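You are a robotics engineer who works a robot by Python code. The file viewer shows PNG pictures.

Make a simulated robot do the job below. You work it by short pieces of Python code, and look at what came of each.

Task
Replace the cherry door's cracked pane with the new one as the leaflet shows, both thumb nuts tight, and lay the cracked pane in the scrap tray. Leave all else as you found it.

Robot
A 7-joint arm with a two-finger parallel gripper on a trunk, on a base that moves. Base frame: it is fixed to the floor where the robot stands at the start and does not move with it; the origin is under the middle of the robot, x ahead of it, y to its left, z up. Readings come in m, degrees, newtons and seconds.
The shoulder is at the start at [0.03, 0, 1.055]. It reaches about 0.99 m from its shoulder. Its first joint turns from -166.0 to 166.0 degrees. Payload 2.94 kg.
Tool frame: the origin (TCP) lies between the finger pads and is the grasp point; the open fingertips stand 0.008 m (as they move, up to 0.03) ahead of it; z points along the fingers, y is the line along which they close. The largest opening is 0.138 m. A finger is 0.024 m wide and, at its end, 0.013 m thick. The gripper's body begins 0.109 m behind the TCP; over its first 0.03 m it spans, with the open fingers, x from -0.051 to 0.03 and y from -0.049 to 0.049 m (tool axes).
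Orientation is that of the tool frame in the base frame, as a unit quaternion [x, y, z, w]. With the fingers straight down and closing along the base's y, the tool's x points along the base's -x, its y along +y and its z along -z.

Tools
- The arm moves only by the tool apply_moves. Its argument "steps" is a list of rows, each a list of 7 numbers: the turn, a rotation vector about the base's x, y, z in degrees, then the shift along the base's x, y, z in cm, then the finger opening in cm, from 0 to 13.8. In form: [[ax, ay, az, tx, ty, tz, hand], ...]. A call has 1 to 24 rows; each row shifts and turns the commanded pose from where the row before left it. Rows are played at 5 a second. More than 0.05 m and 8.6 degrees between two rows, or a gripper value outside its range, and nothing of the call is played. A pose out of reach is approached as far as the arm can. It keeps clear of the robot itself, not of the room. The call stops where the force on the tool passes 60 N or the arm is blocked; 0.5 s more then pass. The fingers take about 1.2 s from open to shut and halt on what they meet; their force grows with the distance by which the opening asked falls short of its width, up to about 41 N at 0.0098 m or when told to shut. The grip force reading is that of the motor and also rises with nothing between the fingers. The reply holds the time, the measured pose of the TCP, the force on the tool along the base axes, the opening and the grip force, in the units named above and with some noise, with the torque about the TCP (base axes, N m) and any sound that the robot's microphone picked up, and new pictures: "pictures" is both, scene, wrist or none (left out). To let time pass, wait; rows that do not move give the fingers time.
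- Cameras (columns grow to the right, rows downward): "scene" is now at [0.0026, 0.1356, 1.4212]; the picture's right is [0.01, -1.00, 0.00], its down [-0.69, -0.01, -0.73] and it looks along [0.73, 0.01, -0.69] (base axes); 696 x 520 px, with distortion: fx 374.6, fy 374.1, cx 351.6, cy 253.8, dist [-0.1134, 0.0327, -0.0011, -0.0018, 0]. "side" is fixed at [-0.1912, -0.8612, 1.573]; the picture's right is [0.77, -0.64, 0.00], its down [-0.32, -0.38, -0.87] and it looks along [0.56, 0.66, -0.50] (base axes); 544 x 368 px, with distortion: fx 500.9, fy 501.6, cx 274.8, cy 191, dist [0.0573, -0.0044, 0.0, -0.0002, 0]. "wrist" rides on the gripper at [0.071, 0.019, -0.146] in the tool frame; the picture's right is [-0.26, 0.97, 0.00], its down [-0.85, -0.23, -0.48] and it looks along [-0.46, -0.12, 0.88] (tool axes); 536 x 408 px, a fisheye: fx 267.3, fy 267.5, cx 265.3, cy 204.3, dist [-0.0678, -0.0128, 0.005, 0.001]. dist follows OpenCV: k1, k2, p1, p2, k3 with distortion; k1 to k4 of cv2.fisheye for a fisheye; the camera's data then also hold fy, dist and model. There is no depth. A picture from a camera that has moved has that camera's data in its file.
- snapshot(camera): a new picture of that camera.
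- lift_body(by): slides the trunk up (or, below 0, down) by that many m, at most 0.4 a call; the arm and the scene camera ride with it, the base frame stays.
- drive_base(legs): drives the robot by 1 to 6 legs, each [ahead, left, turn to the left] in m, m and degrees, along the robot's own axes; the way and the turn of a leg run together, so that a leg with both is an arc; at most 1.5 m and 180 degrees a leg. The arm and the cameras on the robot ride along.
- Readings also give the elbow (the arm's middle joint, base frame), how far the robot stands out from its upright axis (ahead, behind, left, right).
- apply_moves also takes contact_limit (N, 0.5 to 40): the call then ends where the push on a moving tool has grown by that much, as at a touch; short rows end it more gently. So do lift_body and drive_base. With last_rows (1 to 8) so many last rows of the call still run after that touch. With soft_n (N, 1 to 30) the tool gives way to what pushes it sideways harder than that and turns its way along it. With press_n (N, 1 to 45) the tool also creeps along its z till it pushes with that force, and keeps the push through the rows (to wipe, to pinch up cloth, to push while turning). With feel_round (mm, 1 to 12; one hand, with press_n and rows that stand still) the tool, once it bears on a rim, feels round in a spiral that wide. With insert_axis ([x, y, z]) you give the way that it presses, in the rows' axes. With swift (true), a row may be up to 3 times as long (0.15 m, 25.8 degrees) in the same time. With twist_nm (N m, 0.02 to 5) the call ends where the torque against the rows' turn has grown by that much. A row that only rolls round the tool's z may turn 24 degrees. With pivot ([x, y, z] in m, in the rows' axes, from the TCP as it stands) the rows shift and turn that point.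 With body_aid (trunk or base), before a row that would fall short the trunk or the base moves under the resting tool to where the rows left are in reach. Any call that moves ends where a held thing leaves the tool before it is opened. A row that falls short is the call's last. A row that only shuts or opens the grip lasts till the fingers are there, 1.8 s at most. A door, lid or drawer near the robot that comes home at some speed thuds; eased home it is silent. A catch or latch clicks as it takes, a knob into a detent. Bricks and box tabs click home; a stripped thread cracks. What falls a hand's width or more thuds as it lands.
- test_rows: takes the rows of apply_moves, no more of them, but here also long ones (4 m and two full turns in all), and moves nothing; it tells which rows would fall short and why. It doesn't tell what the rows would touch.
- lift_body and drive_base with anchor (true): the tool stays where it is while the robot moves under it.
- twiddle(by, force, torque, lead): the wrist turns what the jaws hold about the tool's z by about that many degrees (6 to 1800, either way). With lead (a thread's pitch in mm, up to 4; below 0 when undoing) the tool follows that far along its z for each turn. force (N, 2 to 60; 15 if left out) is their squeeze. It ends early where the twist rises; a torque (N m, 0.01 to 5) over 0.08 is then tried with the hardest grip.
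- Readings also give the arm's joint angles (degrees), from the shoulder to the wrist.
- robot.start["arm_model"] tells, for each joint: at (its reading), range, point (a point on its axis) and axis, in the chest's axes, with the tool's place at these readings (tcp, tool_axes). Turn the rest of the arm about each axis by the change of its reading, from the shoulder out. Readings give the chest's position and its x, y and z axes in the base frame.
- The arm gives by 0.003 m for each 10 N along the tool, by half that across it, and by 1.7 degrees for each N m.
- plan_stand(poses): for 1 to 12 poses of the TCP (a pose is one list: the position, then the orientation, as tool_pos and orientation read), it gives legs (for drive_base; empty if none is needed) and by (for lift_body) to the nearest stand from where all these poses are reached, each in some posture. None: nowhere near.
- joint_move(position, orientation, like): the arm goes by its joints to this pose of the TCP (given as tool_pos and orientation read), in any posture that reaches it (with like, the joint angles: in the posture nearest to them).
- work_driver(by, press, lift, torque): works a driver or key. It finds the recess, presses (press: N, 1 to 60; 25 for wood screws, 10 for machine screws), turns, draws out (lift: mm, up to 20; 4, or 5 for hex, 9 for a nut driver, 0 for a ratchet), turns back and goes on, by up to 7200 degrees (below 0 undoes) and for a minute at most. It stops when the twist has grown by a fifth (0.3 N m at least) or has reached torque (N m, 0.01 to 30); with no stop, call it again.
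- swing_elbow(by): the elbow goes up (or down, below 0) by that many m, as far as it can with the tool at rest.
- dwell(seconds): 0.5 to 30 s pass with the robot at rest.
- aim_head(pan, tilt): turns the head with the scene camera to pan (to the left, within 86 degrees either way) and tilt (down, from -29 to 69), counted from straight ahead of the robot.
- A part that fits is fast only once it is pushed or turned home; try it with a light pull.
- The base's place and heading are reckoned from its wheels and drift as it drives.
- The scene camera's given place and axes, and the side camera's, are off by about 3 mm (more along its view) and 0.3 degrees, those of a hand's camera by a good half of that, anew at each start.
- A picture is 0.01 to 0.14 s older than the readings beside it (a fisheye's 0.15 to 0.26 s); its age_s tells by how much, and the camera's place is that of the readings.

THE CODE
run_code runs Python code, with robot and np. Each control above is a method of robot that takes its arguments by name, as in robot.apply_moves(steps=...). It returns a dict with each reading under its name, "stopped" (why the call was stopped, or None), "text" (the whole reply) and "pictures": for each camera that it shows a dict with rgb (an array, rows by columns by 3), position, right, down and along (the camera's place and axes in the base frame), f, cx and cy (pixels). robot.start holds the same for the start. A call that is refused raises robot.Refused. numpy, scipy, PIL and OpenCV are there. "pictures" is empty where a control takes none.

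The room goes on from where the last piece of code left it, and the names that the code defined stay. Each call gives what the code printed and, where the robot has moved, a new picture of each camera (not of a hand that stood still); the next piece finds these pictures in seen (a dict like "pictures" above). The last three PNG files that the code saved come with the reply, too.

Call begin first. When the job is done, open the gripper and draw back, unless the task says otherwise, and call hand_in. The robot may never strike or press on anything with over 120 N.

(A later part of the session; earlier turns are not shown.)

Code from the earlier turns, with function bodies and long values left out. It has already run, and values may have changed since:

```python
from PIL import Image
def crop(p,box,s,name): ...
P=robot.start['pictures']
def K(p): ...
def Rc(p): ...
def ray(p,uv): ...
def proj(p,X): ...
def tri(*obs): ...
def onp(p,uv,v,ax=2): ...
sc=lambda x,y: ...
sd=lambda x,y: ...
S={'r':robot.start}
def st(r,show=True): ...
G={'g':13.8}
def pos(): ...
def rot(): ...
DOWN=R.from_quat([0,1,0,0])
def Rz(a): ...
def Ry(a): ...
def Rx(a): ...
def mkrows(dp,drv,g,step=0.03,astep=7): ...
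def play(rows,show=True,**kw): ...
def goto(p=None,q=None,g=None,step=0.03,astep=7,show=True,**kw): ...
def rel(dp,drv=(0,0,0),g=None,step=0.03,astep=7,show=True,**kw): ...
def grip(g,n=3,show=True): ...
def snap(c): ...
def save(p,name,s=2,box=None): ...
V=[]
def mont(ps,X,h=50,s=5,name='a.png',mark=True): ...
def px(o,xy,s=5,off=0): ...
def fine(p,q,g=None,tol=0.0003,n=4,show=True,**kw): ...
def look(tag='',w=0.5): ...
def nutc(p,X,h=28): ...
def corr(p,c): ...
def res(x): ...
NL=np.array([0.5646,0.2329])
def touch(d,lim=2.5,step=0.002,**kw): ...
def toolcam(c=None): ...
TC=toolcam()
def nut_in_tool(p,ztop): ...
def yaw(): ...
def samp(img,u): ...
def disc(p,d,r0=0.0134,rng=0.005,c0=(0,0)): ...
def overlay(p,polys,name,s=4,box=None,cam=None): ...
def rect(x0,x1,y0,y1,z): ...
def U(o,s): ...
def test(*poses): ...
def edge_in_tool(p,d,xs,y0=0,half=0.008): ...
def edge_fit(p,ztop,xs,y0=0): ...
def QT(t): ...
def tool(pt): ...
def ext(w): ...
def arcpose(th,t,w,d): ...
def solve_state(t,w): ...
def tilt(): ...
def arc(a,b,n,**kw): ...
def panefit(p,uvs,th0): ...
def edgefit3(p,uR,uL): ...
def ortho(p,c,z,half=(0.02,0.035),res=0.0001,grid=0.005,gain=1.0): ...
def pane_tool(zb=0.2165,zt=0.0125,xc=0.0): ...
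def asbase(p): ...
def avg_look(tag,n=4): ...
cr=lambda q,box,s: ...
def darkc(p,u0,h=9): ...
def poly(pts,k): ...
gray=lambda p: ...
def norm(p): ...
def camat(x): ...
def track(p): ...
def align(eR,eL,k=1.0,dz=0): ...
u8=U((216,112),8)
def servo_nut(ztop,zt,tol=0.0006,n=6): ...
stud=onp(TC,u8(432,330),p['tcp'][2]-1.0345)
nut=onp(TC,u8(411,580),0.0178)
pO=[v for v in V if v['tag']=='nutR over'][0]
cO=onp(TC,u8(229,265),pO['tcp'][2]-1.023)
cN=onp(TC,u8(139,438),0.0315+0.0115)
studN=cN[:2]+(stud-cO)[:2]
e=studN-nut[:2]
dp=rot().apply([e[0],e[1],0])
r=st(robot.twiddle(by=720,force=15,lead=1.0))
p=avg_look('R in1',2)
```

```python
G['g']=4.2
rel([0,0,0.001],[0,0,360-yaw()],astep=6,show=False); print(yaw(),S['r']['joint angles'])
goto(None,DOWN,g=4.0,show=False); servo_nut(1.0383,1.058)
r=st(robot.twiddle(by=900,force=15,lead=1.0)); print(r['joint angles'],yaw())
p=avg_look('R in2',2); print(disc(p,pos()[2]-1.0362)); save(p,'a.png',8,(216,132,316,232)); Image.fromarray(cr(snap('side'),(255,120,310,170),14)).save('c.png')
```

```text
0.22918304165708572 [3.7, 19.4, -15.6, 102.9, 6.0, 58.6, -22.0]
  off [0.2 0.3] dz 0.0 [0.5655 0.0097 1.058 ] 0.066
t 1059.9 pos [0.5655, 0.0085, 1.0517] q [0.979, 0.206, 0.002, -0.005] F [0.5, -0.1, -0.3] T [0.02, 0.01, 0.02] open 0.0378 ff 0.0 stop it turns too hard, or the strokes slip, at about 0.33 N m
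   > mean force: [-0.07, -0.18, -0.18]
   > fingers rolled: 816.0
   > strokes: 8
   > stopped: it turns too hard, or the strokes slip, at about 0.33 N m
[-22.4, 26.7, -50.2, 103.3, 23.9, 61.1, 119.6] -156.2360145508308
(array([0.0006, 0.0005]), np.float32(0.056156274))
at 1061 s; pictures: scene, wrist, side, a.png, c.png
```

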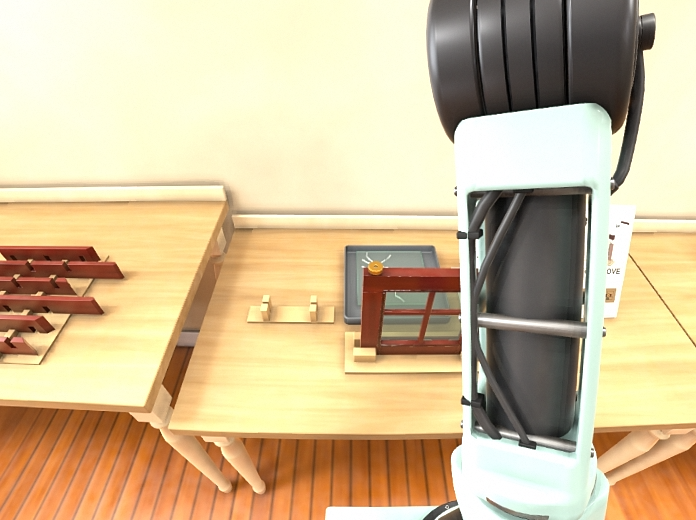

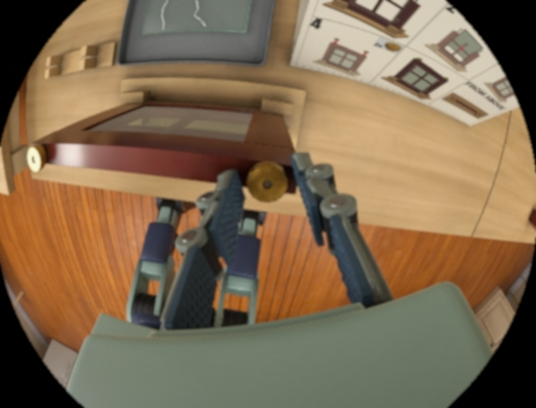

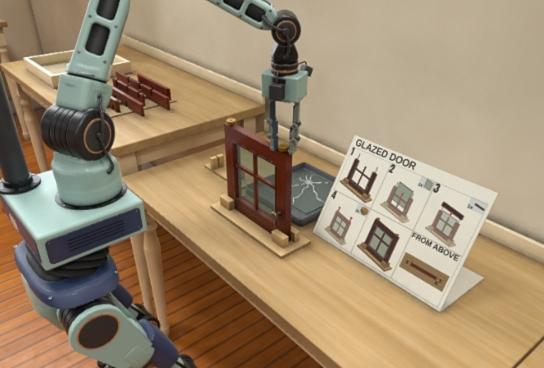

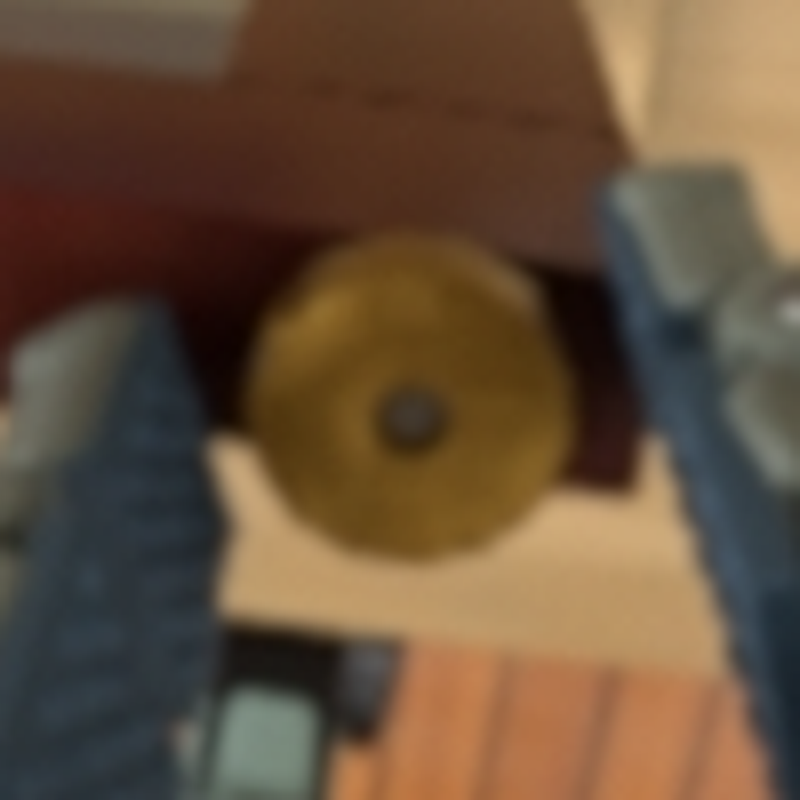

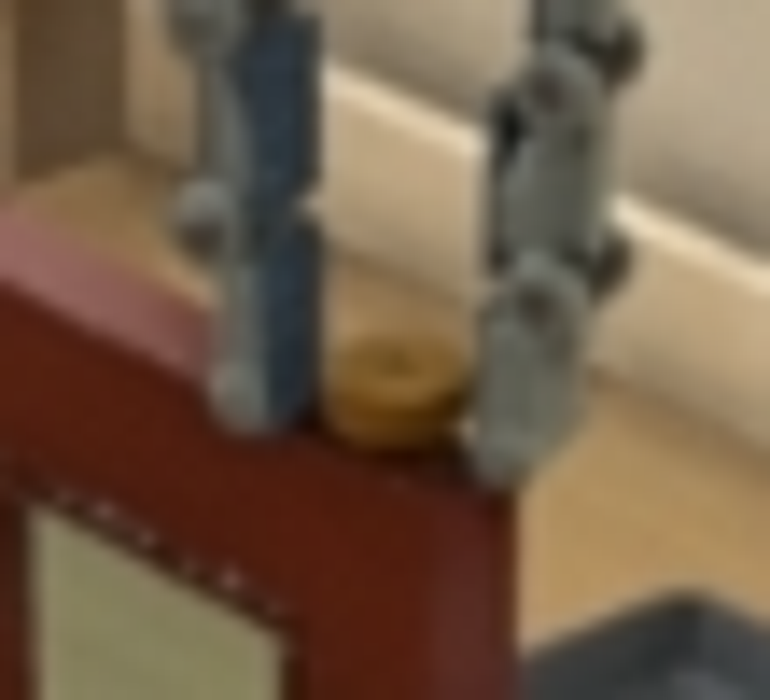

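```python
G['g']=4.2
rel([0,0,0.006],show=False)
rel([0,0,0],[0,0,-yaw()],astep=6,show=False)
goto(None,DOWN,g=4.0,show=False); servo_nut(1.0362,1.0565)
def tz(n=3): return np.mean([robot.dwell(seconds=0.5)['torque'][2] for _ in range(n)])
def check_tight(lim=0.25,n=14):
    grip(3.0,1,show=False); grip(1.3,3); y0=yaw(); print('start torque',round(tz(),3))
    for i in range(n):
        r=play([[0,0,-1.5,0,0,0,G['g']]],show=False); t=(tz(2)*2+r['torque'][2])/3
        print('  turned',round(y0-yaw(),1),'Tz',round(t,3),'open',r['opening'],'F',r['force'],[l for l in r['text'].split('\n') if 'sound' in l or 'heard' in l])
        if t>lim: break
    grip(4.2,3)
check_tight()
```

```text
off [-0.2  0.6] dz -3.2 [0.5652 0.0089 1.0597] 0.062
  off [ 0.8 -0.2] dz 1.7 [0.5661 0.0091 1.0548] 0.064
  off [-0.7 -0.3] dz -0.2 [0.5647 0.0093 1.0567] 0.063
  off [-0.2  0.6] dz -1.3 [0.5661 0.0096 1.0578] 0.062
  off [ 0.3 -0.3] dz 0.7 [0.5651 0.0107 1.0558] 0.063
t 1077.3 pos [0.5662, 0.0085, 1.055] q [-0.001, 1.0, 0.001, -0.002] F [0.1, -1.6, 0.3] T [-0.07, -0.02, -0.01] open 0.0269 ff 40.9 stop None
   > mean force: [-0.14, -1.41, -0.03]
   > joints allow a turn about the tool's z of: [240.0, -160.0]
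start torque -0.043
  turned 1.3 Tz 0.1 open 0.0269 F [0.8, -1.8, 0.9] []
  turned 2.8 Tz 0.08 open 0.0269 F [0.7, -3.0, -0.9] []
  turned 4.0 Tz 0.05 open 0.0264 F [0.3, -2.1, -0.5] []
  turned 6.1 Tz -0.003 open 0.0264 F [1.2, -2.6, -0.2] []
  turned 7.7 Tz -0.007 open 0.0264 F [0.1, -1.1, -0.8] []
  turned 9.1 Tz -0.073 open 0.0257 F [1.9, -0.2, -0.5] []
  turned 10.9 Tz -0.087 open 0.0256 F [0.1, -1.8, 0.5] []
  turned 12.0 Tz -0.14 open 0.0256 F [0.9, -3.1, 0.3] []
  turned 13.7 Tz 0.007 open 0.0251 F [-0.3, -1.8, 0.6] []
  turned 14.8 Tz 0.157 open 0.0251 F [-1.7, -2.4, -0.6] []
  turned 16.0 Tz 0.19 open 0.025 F [-0.1, -3.6, 0.7] []
  turned 17.3 Tz 0.2 open 0.0254 F [1.0, -2.7, -0.1] []
  turned 18.9 Tz 0.237 open 0.0254 F [2.1, -2.5, -0.5] []
  turned 20.4 Tz 0.22 open 0.0254 F [-0.5, -3.0, 0.2] []
t 1099.8 pos [0.5644, 0.0097, 1.0562] q [0.184, 0.983, 0.0, -0.001] F [-1.0, -1.0, 0.9] T [0.01, -0.01, -0.02] open 0.0419 ff 0.3 stop None
   > mean force: [-0.01, -0.5, -0.47]
   > joints allow a turn about the tool's z of: [220.0, -180.0]
at 1100 s; pictures: scene, wrist, side
```

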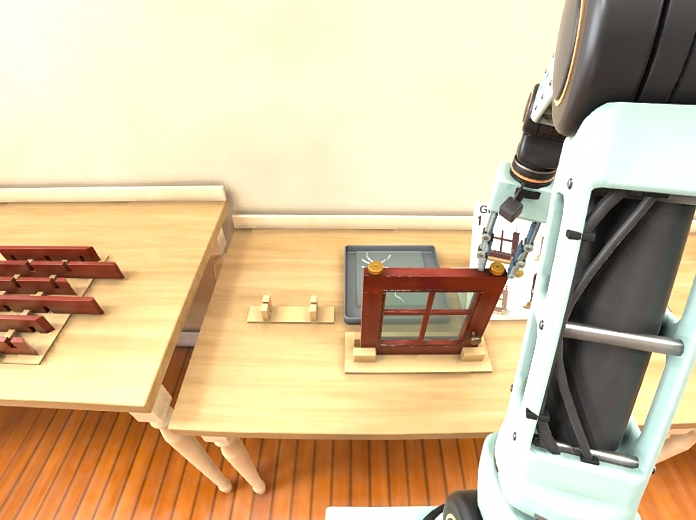

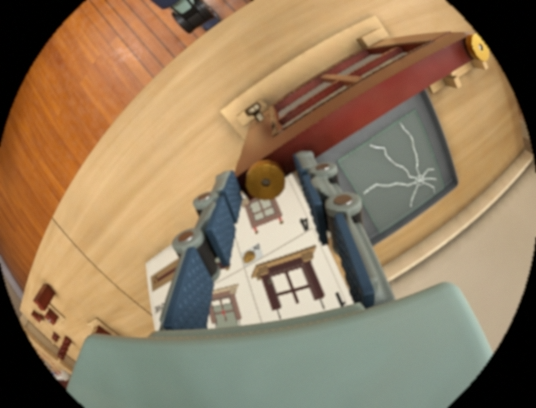

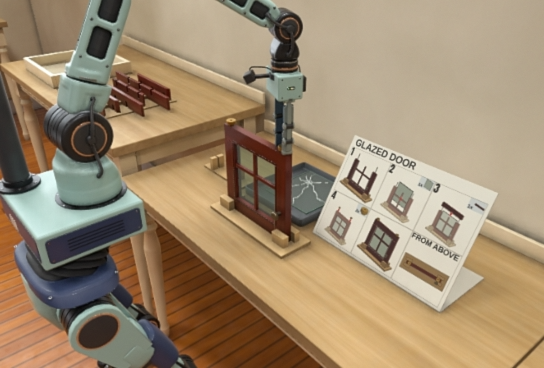

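```python
servo_nut(1.0362,1.0568,tol=0.0007,n=4)
r=st(robot.twiddle(by=60,force=15)); print(yaw(),r['joint angles'])
G['g']=4.2
rel([0,0,0.045],step=0.01,show=False)
rel([0,0,0],[0,0,-yaw()],astep=6,show=False)
goto([*NL,1.10],DOWN,show=False); goto([*NL,1.075],DOWN,show=False)
servo_nut(1.0362,1.0568,tol=0.0007,n=5)
r=st(robot.twiddle(by=60,force=15)); print(yaw(),r['joint angles'])
```

```text
off [ 0.2 -2.4] dz 0.6 [0.5643 0.0097 1.0562] 0.086
  off [-1.4 -0.8] dz -0.2 [0.5633 0.0085 1.057 ] 0.084
  off [ 0.3 -0.2] dz 0.3 [0.5642 0.008  1.0565] 0.083
t 1126.4 pos [0.5649, 0.0093, 1.0563] q [0.248, 0.969, 0.0, -0.002] F [-0.5, 0.2, 0.5] T [0.0, 0.0, -0.01] open 0.0379 ff 0.1 stop it turns too hard, or the strokes slip, at about 0.60 N m
   > mean force: [0.1, 0.15, -0.07]
   > fingers rolled: 14.0
   > strokes: 4
   > stopped: it turns too hard, or the strokes slip, at about 0.60 N m
-28.711680042976923 [-1.5, 20.3, -22.1, 102.8, 8.8, 58.7, 4.7]
  off [ 0.7 -0.5] dz -17.3 [0.5653 0.2336 1.0741] 0.069
  off [-0.5  0.4] dz -2.1 [0.5641 0.232  1.0589] 0.073
  off [0.5 0.6] dz 0.0 [0.5646 0.2314 1.0568] 0.074
t 1159.5 pos [0.5653, 0.2328, 1.0565] q [0.181, 0.983, 0.001, 0.002] F [0.2, -0.2, -0.5] T [-0.02, -0.01, 0.0] open 0.0385 ff 0.0 stop it turns too hard, or the strokes slip, at about 0.48 N m
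   > mean force: [0.02, 0.16, 0.25]
   > fingers rolled: 35.0
   > strokes: 4
   > stopped: it turns too hard, or the strokes slip, at about 0.48 N m
-20.866325103302113 [-20.4, 17.7, -10.3, 105.3, 3.6, 57.0, 29.5]
at 1160 s; pictures: scene, wrist, side
```

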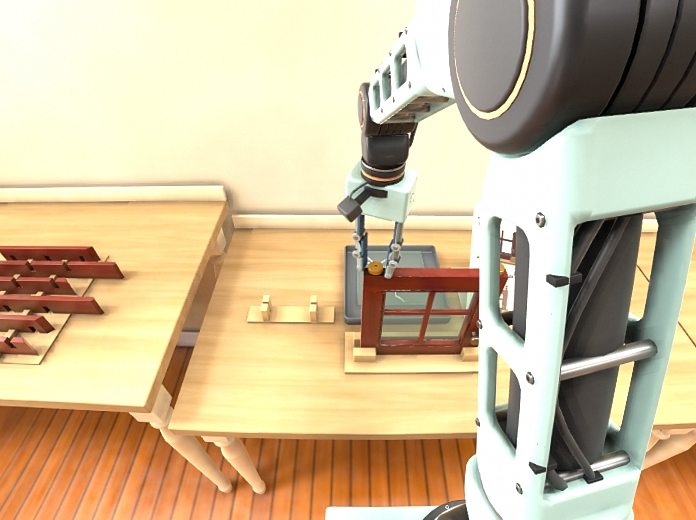

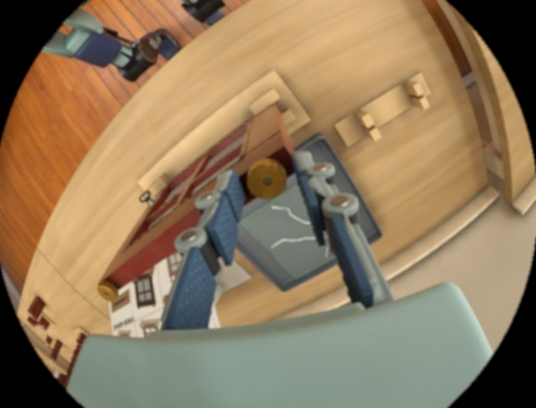

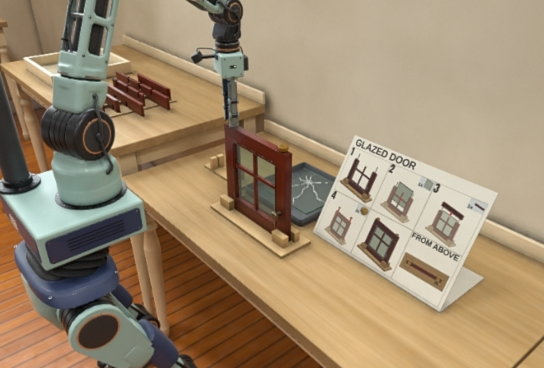

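```python
G['g']=4.5
rel([0,0,0.06],step=0.01,show=False)
goto([0.43,0.125,1.13],DOWN,g=13.8,show=False)
goto([0.44,0.125,1.02],Ry(-22)*DOWN,step=0.02)
p=avg_look('final',2); Image.fromarray(p['rgb'][::-1,::-1]).crop((110,80,430,340)).resize((1280,1040),Image.LANCZOS).save('a.png')
goto([0.42,0.125,1.14],DOWN,step=0.02,show=False); goto([0.40,-0.08,1.22],DOWN)
sd_=snap('side'); sn=snap('scene')
Image.fromarray(np.hstack([cr(q,(195,100,350,265),5) for q in (P['side'],sd_)])).save('b.png')
save(sn,'c.png',5,(320,230,530,390))
```

```text
t 1164.8 pos [0.4396, 0.1258, 1.0342] q [0.001, 0.986, -0.001, 0.165] F [-0.1, -0.6, 0.3] T [-0.04, 0.01, -0.02] open 0.1376 ff 0.0 stop None
   > out of reach, approached as far as the arm can: row 6 (row 6: joint 4 at its end (1 is at the shoulder); short by 0.014 m and 3.0 degrees)
   > joints allow a turn about the tool's z of: [30.0, -240.0]
t 1169.7 pos [0.4011, -0.0824, 1.2183] q [0.002, 1.0, 0.003, 0.001] F [0.1, 0.7, -0.9] T [0.0, 0.01, 0.03] open 0.1376 ff 0.0 stop None
   > joints allow a turn about the tool's z of: [200.0, -190.0]
at 1170 s; pictures: scene, wrist, side, a.png, b.png, c.png
```

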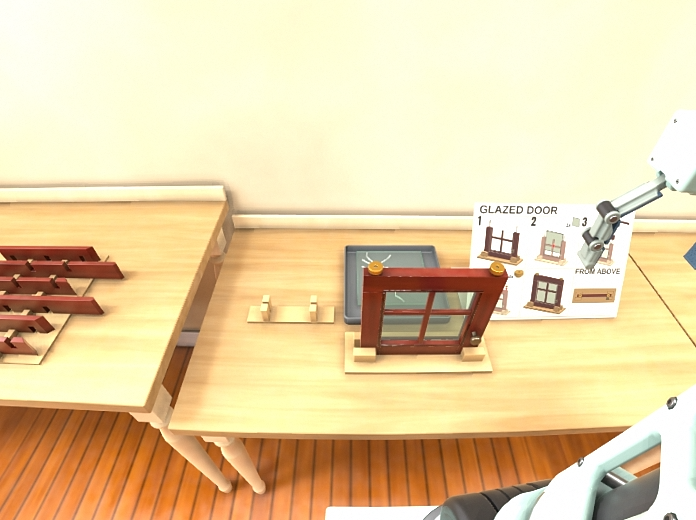

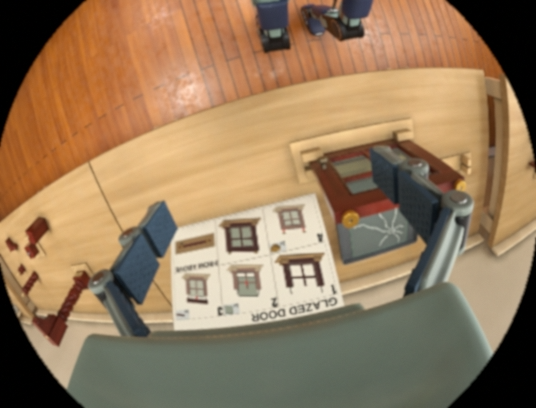

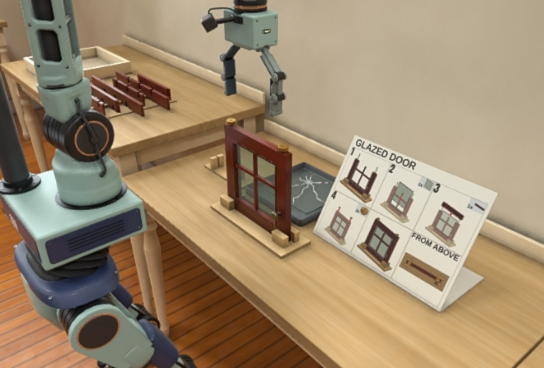

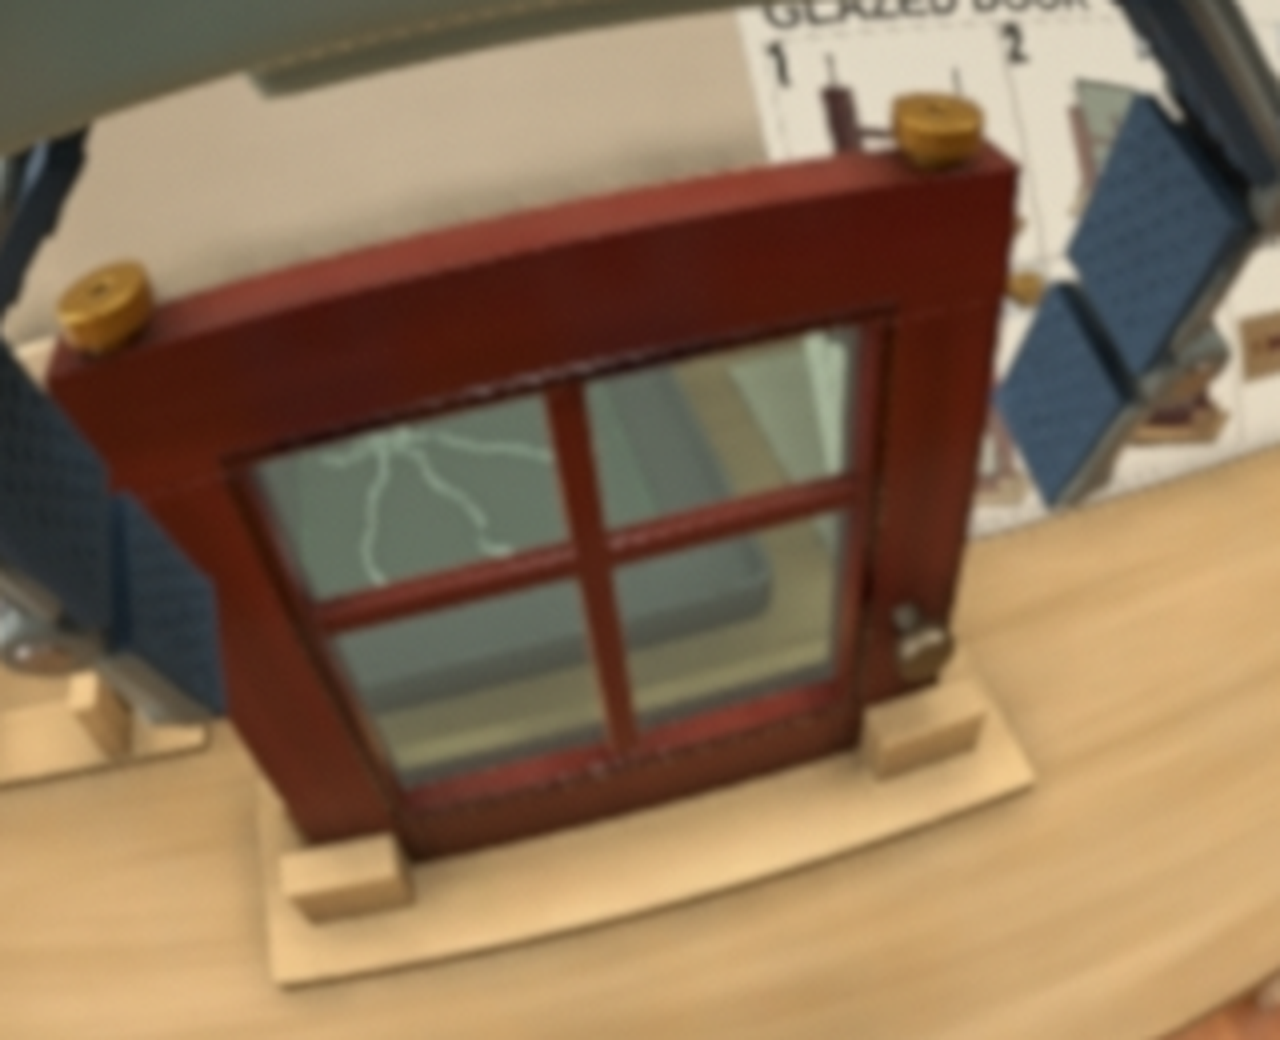

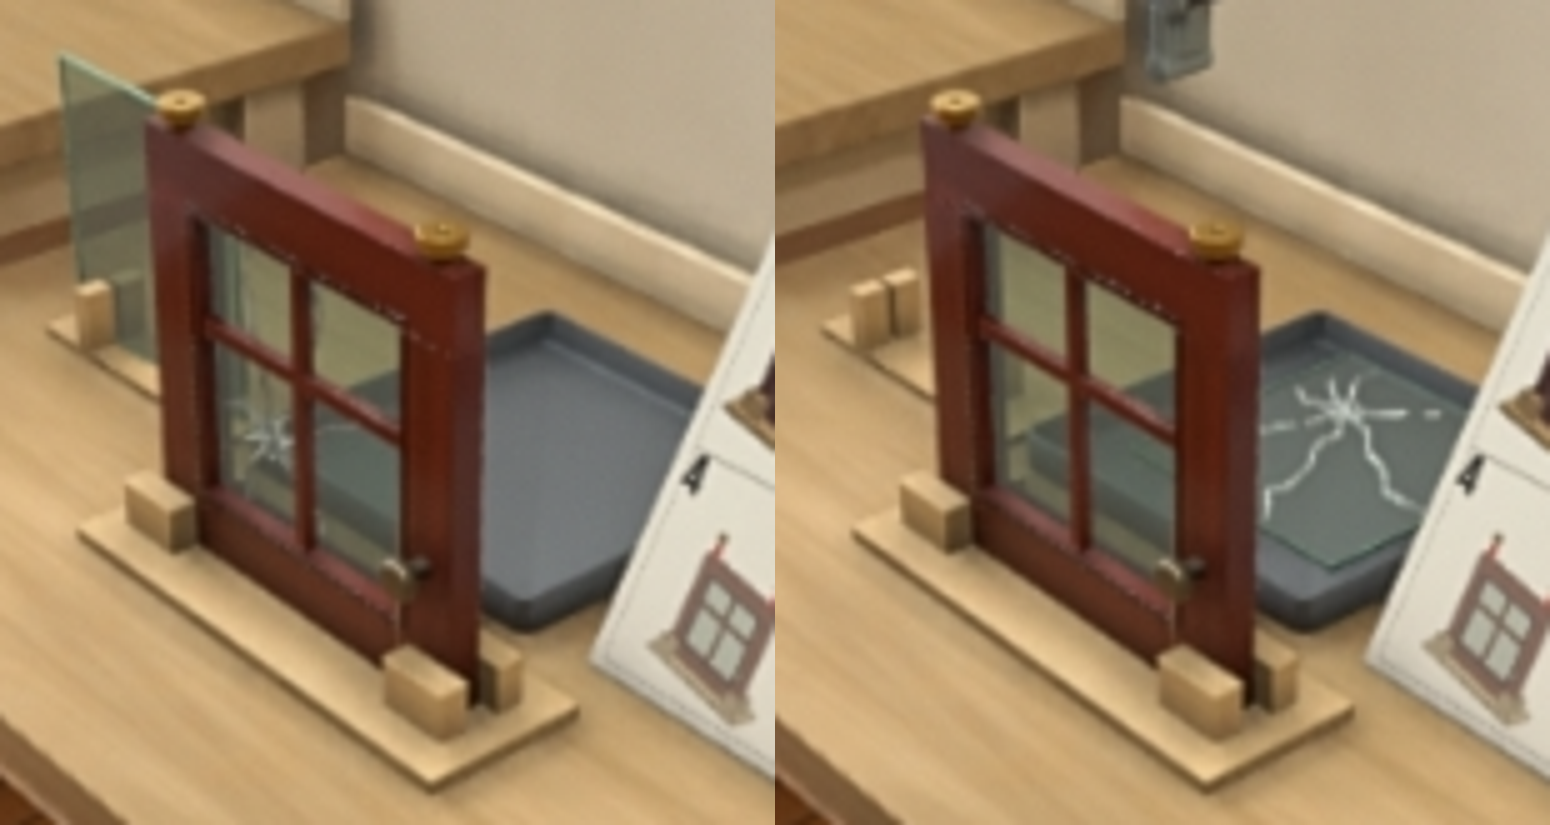

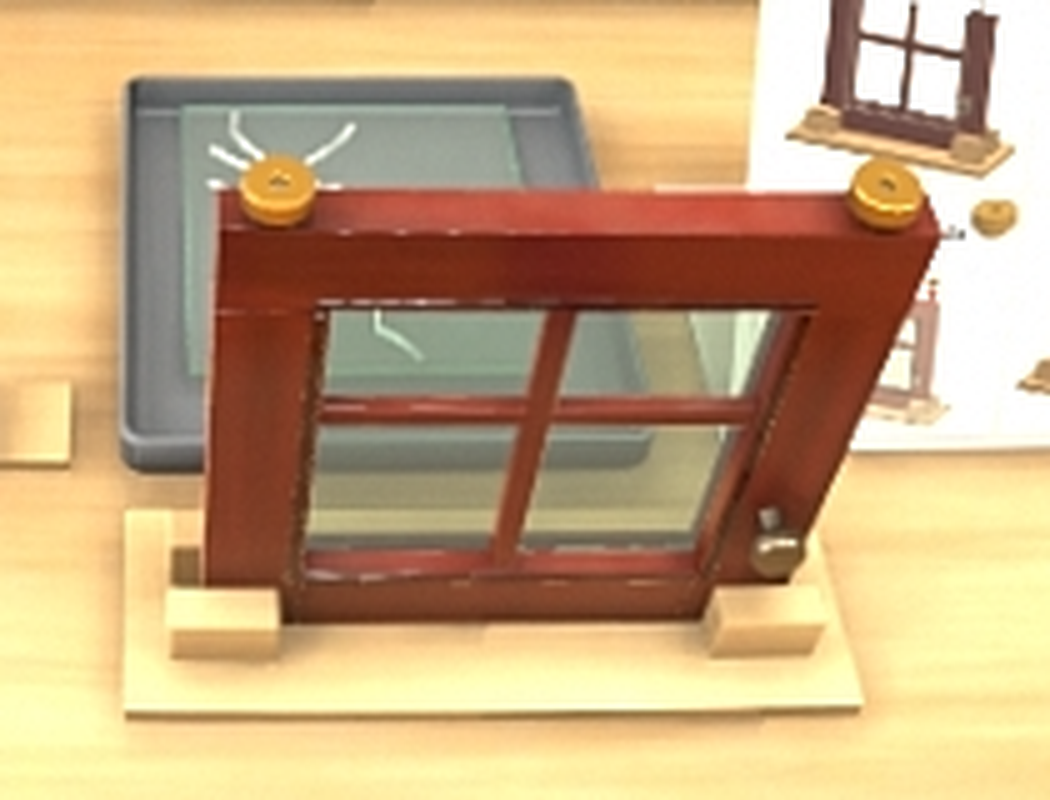

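Request:
hand_in()

```text
Handed in.
```

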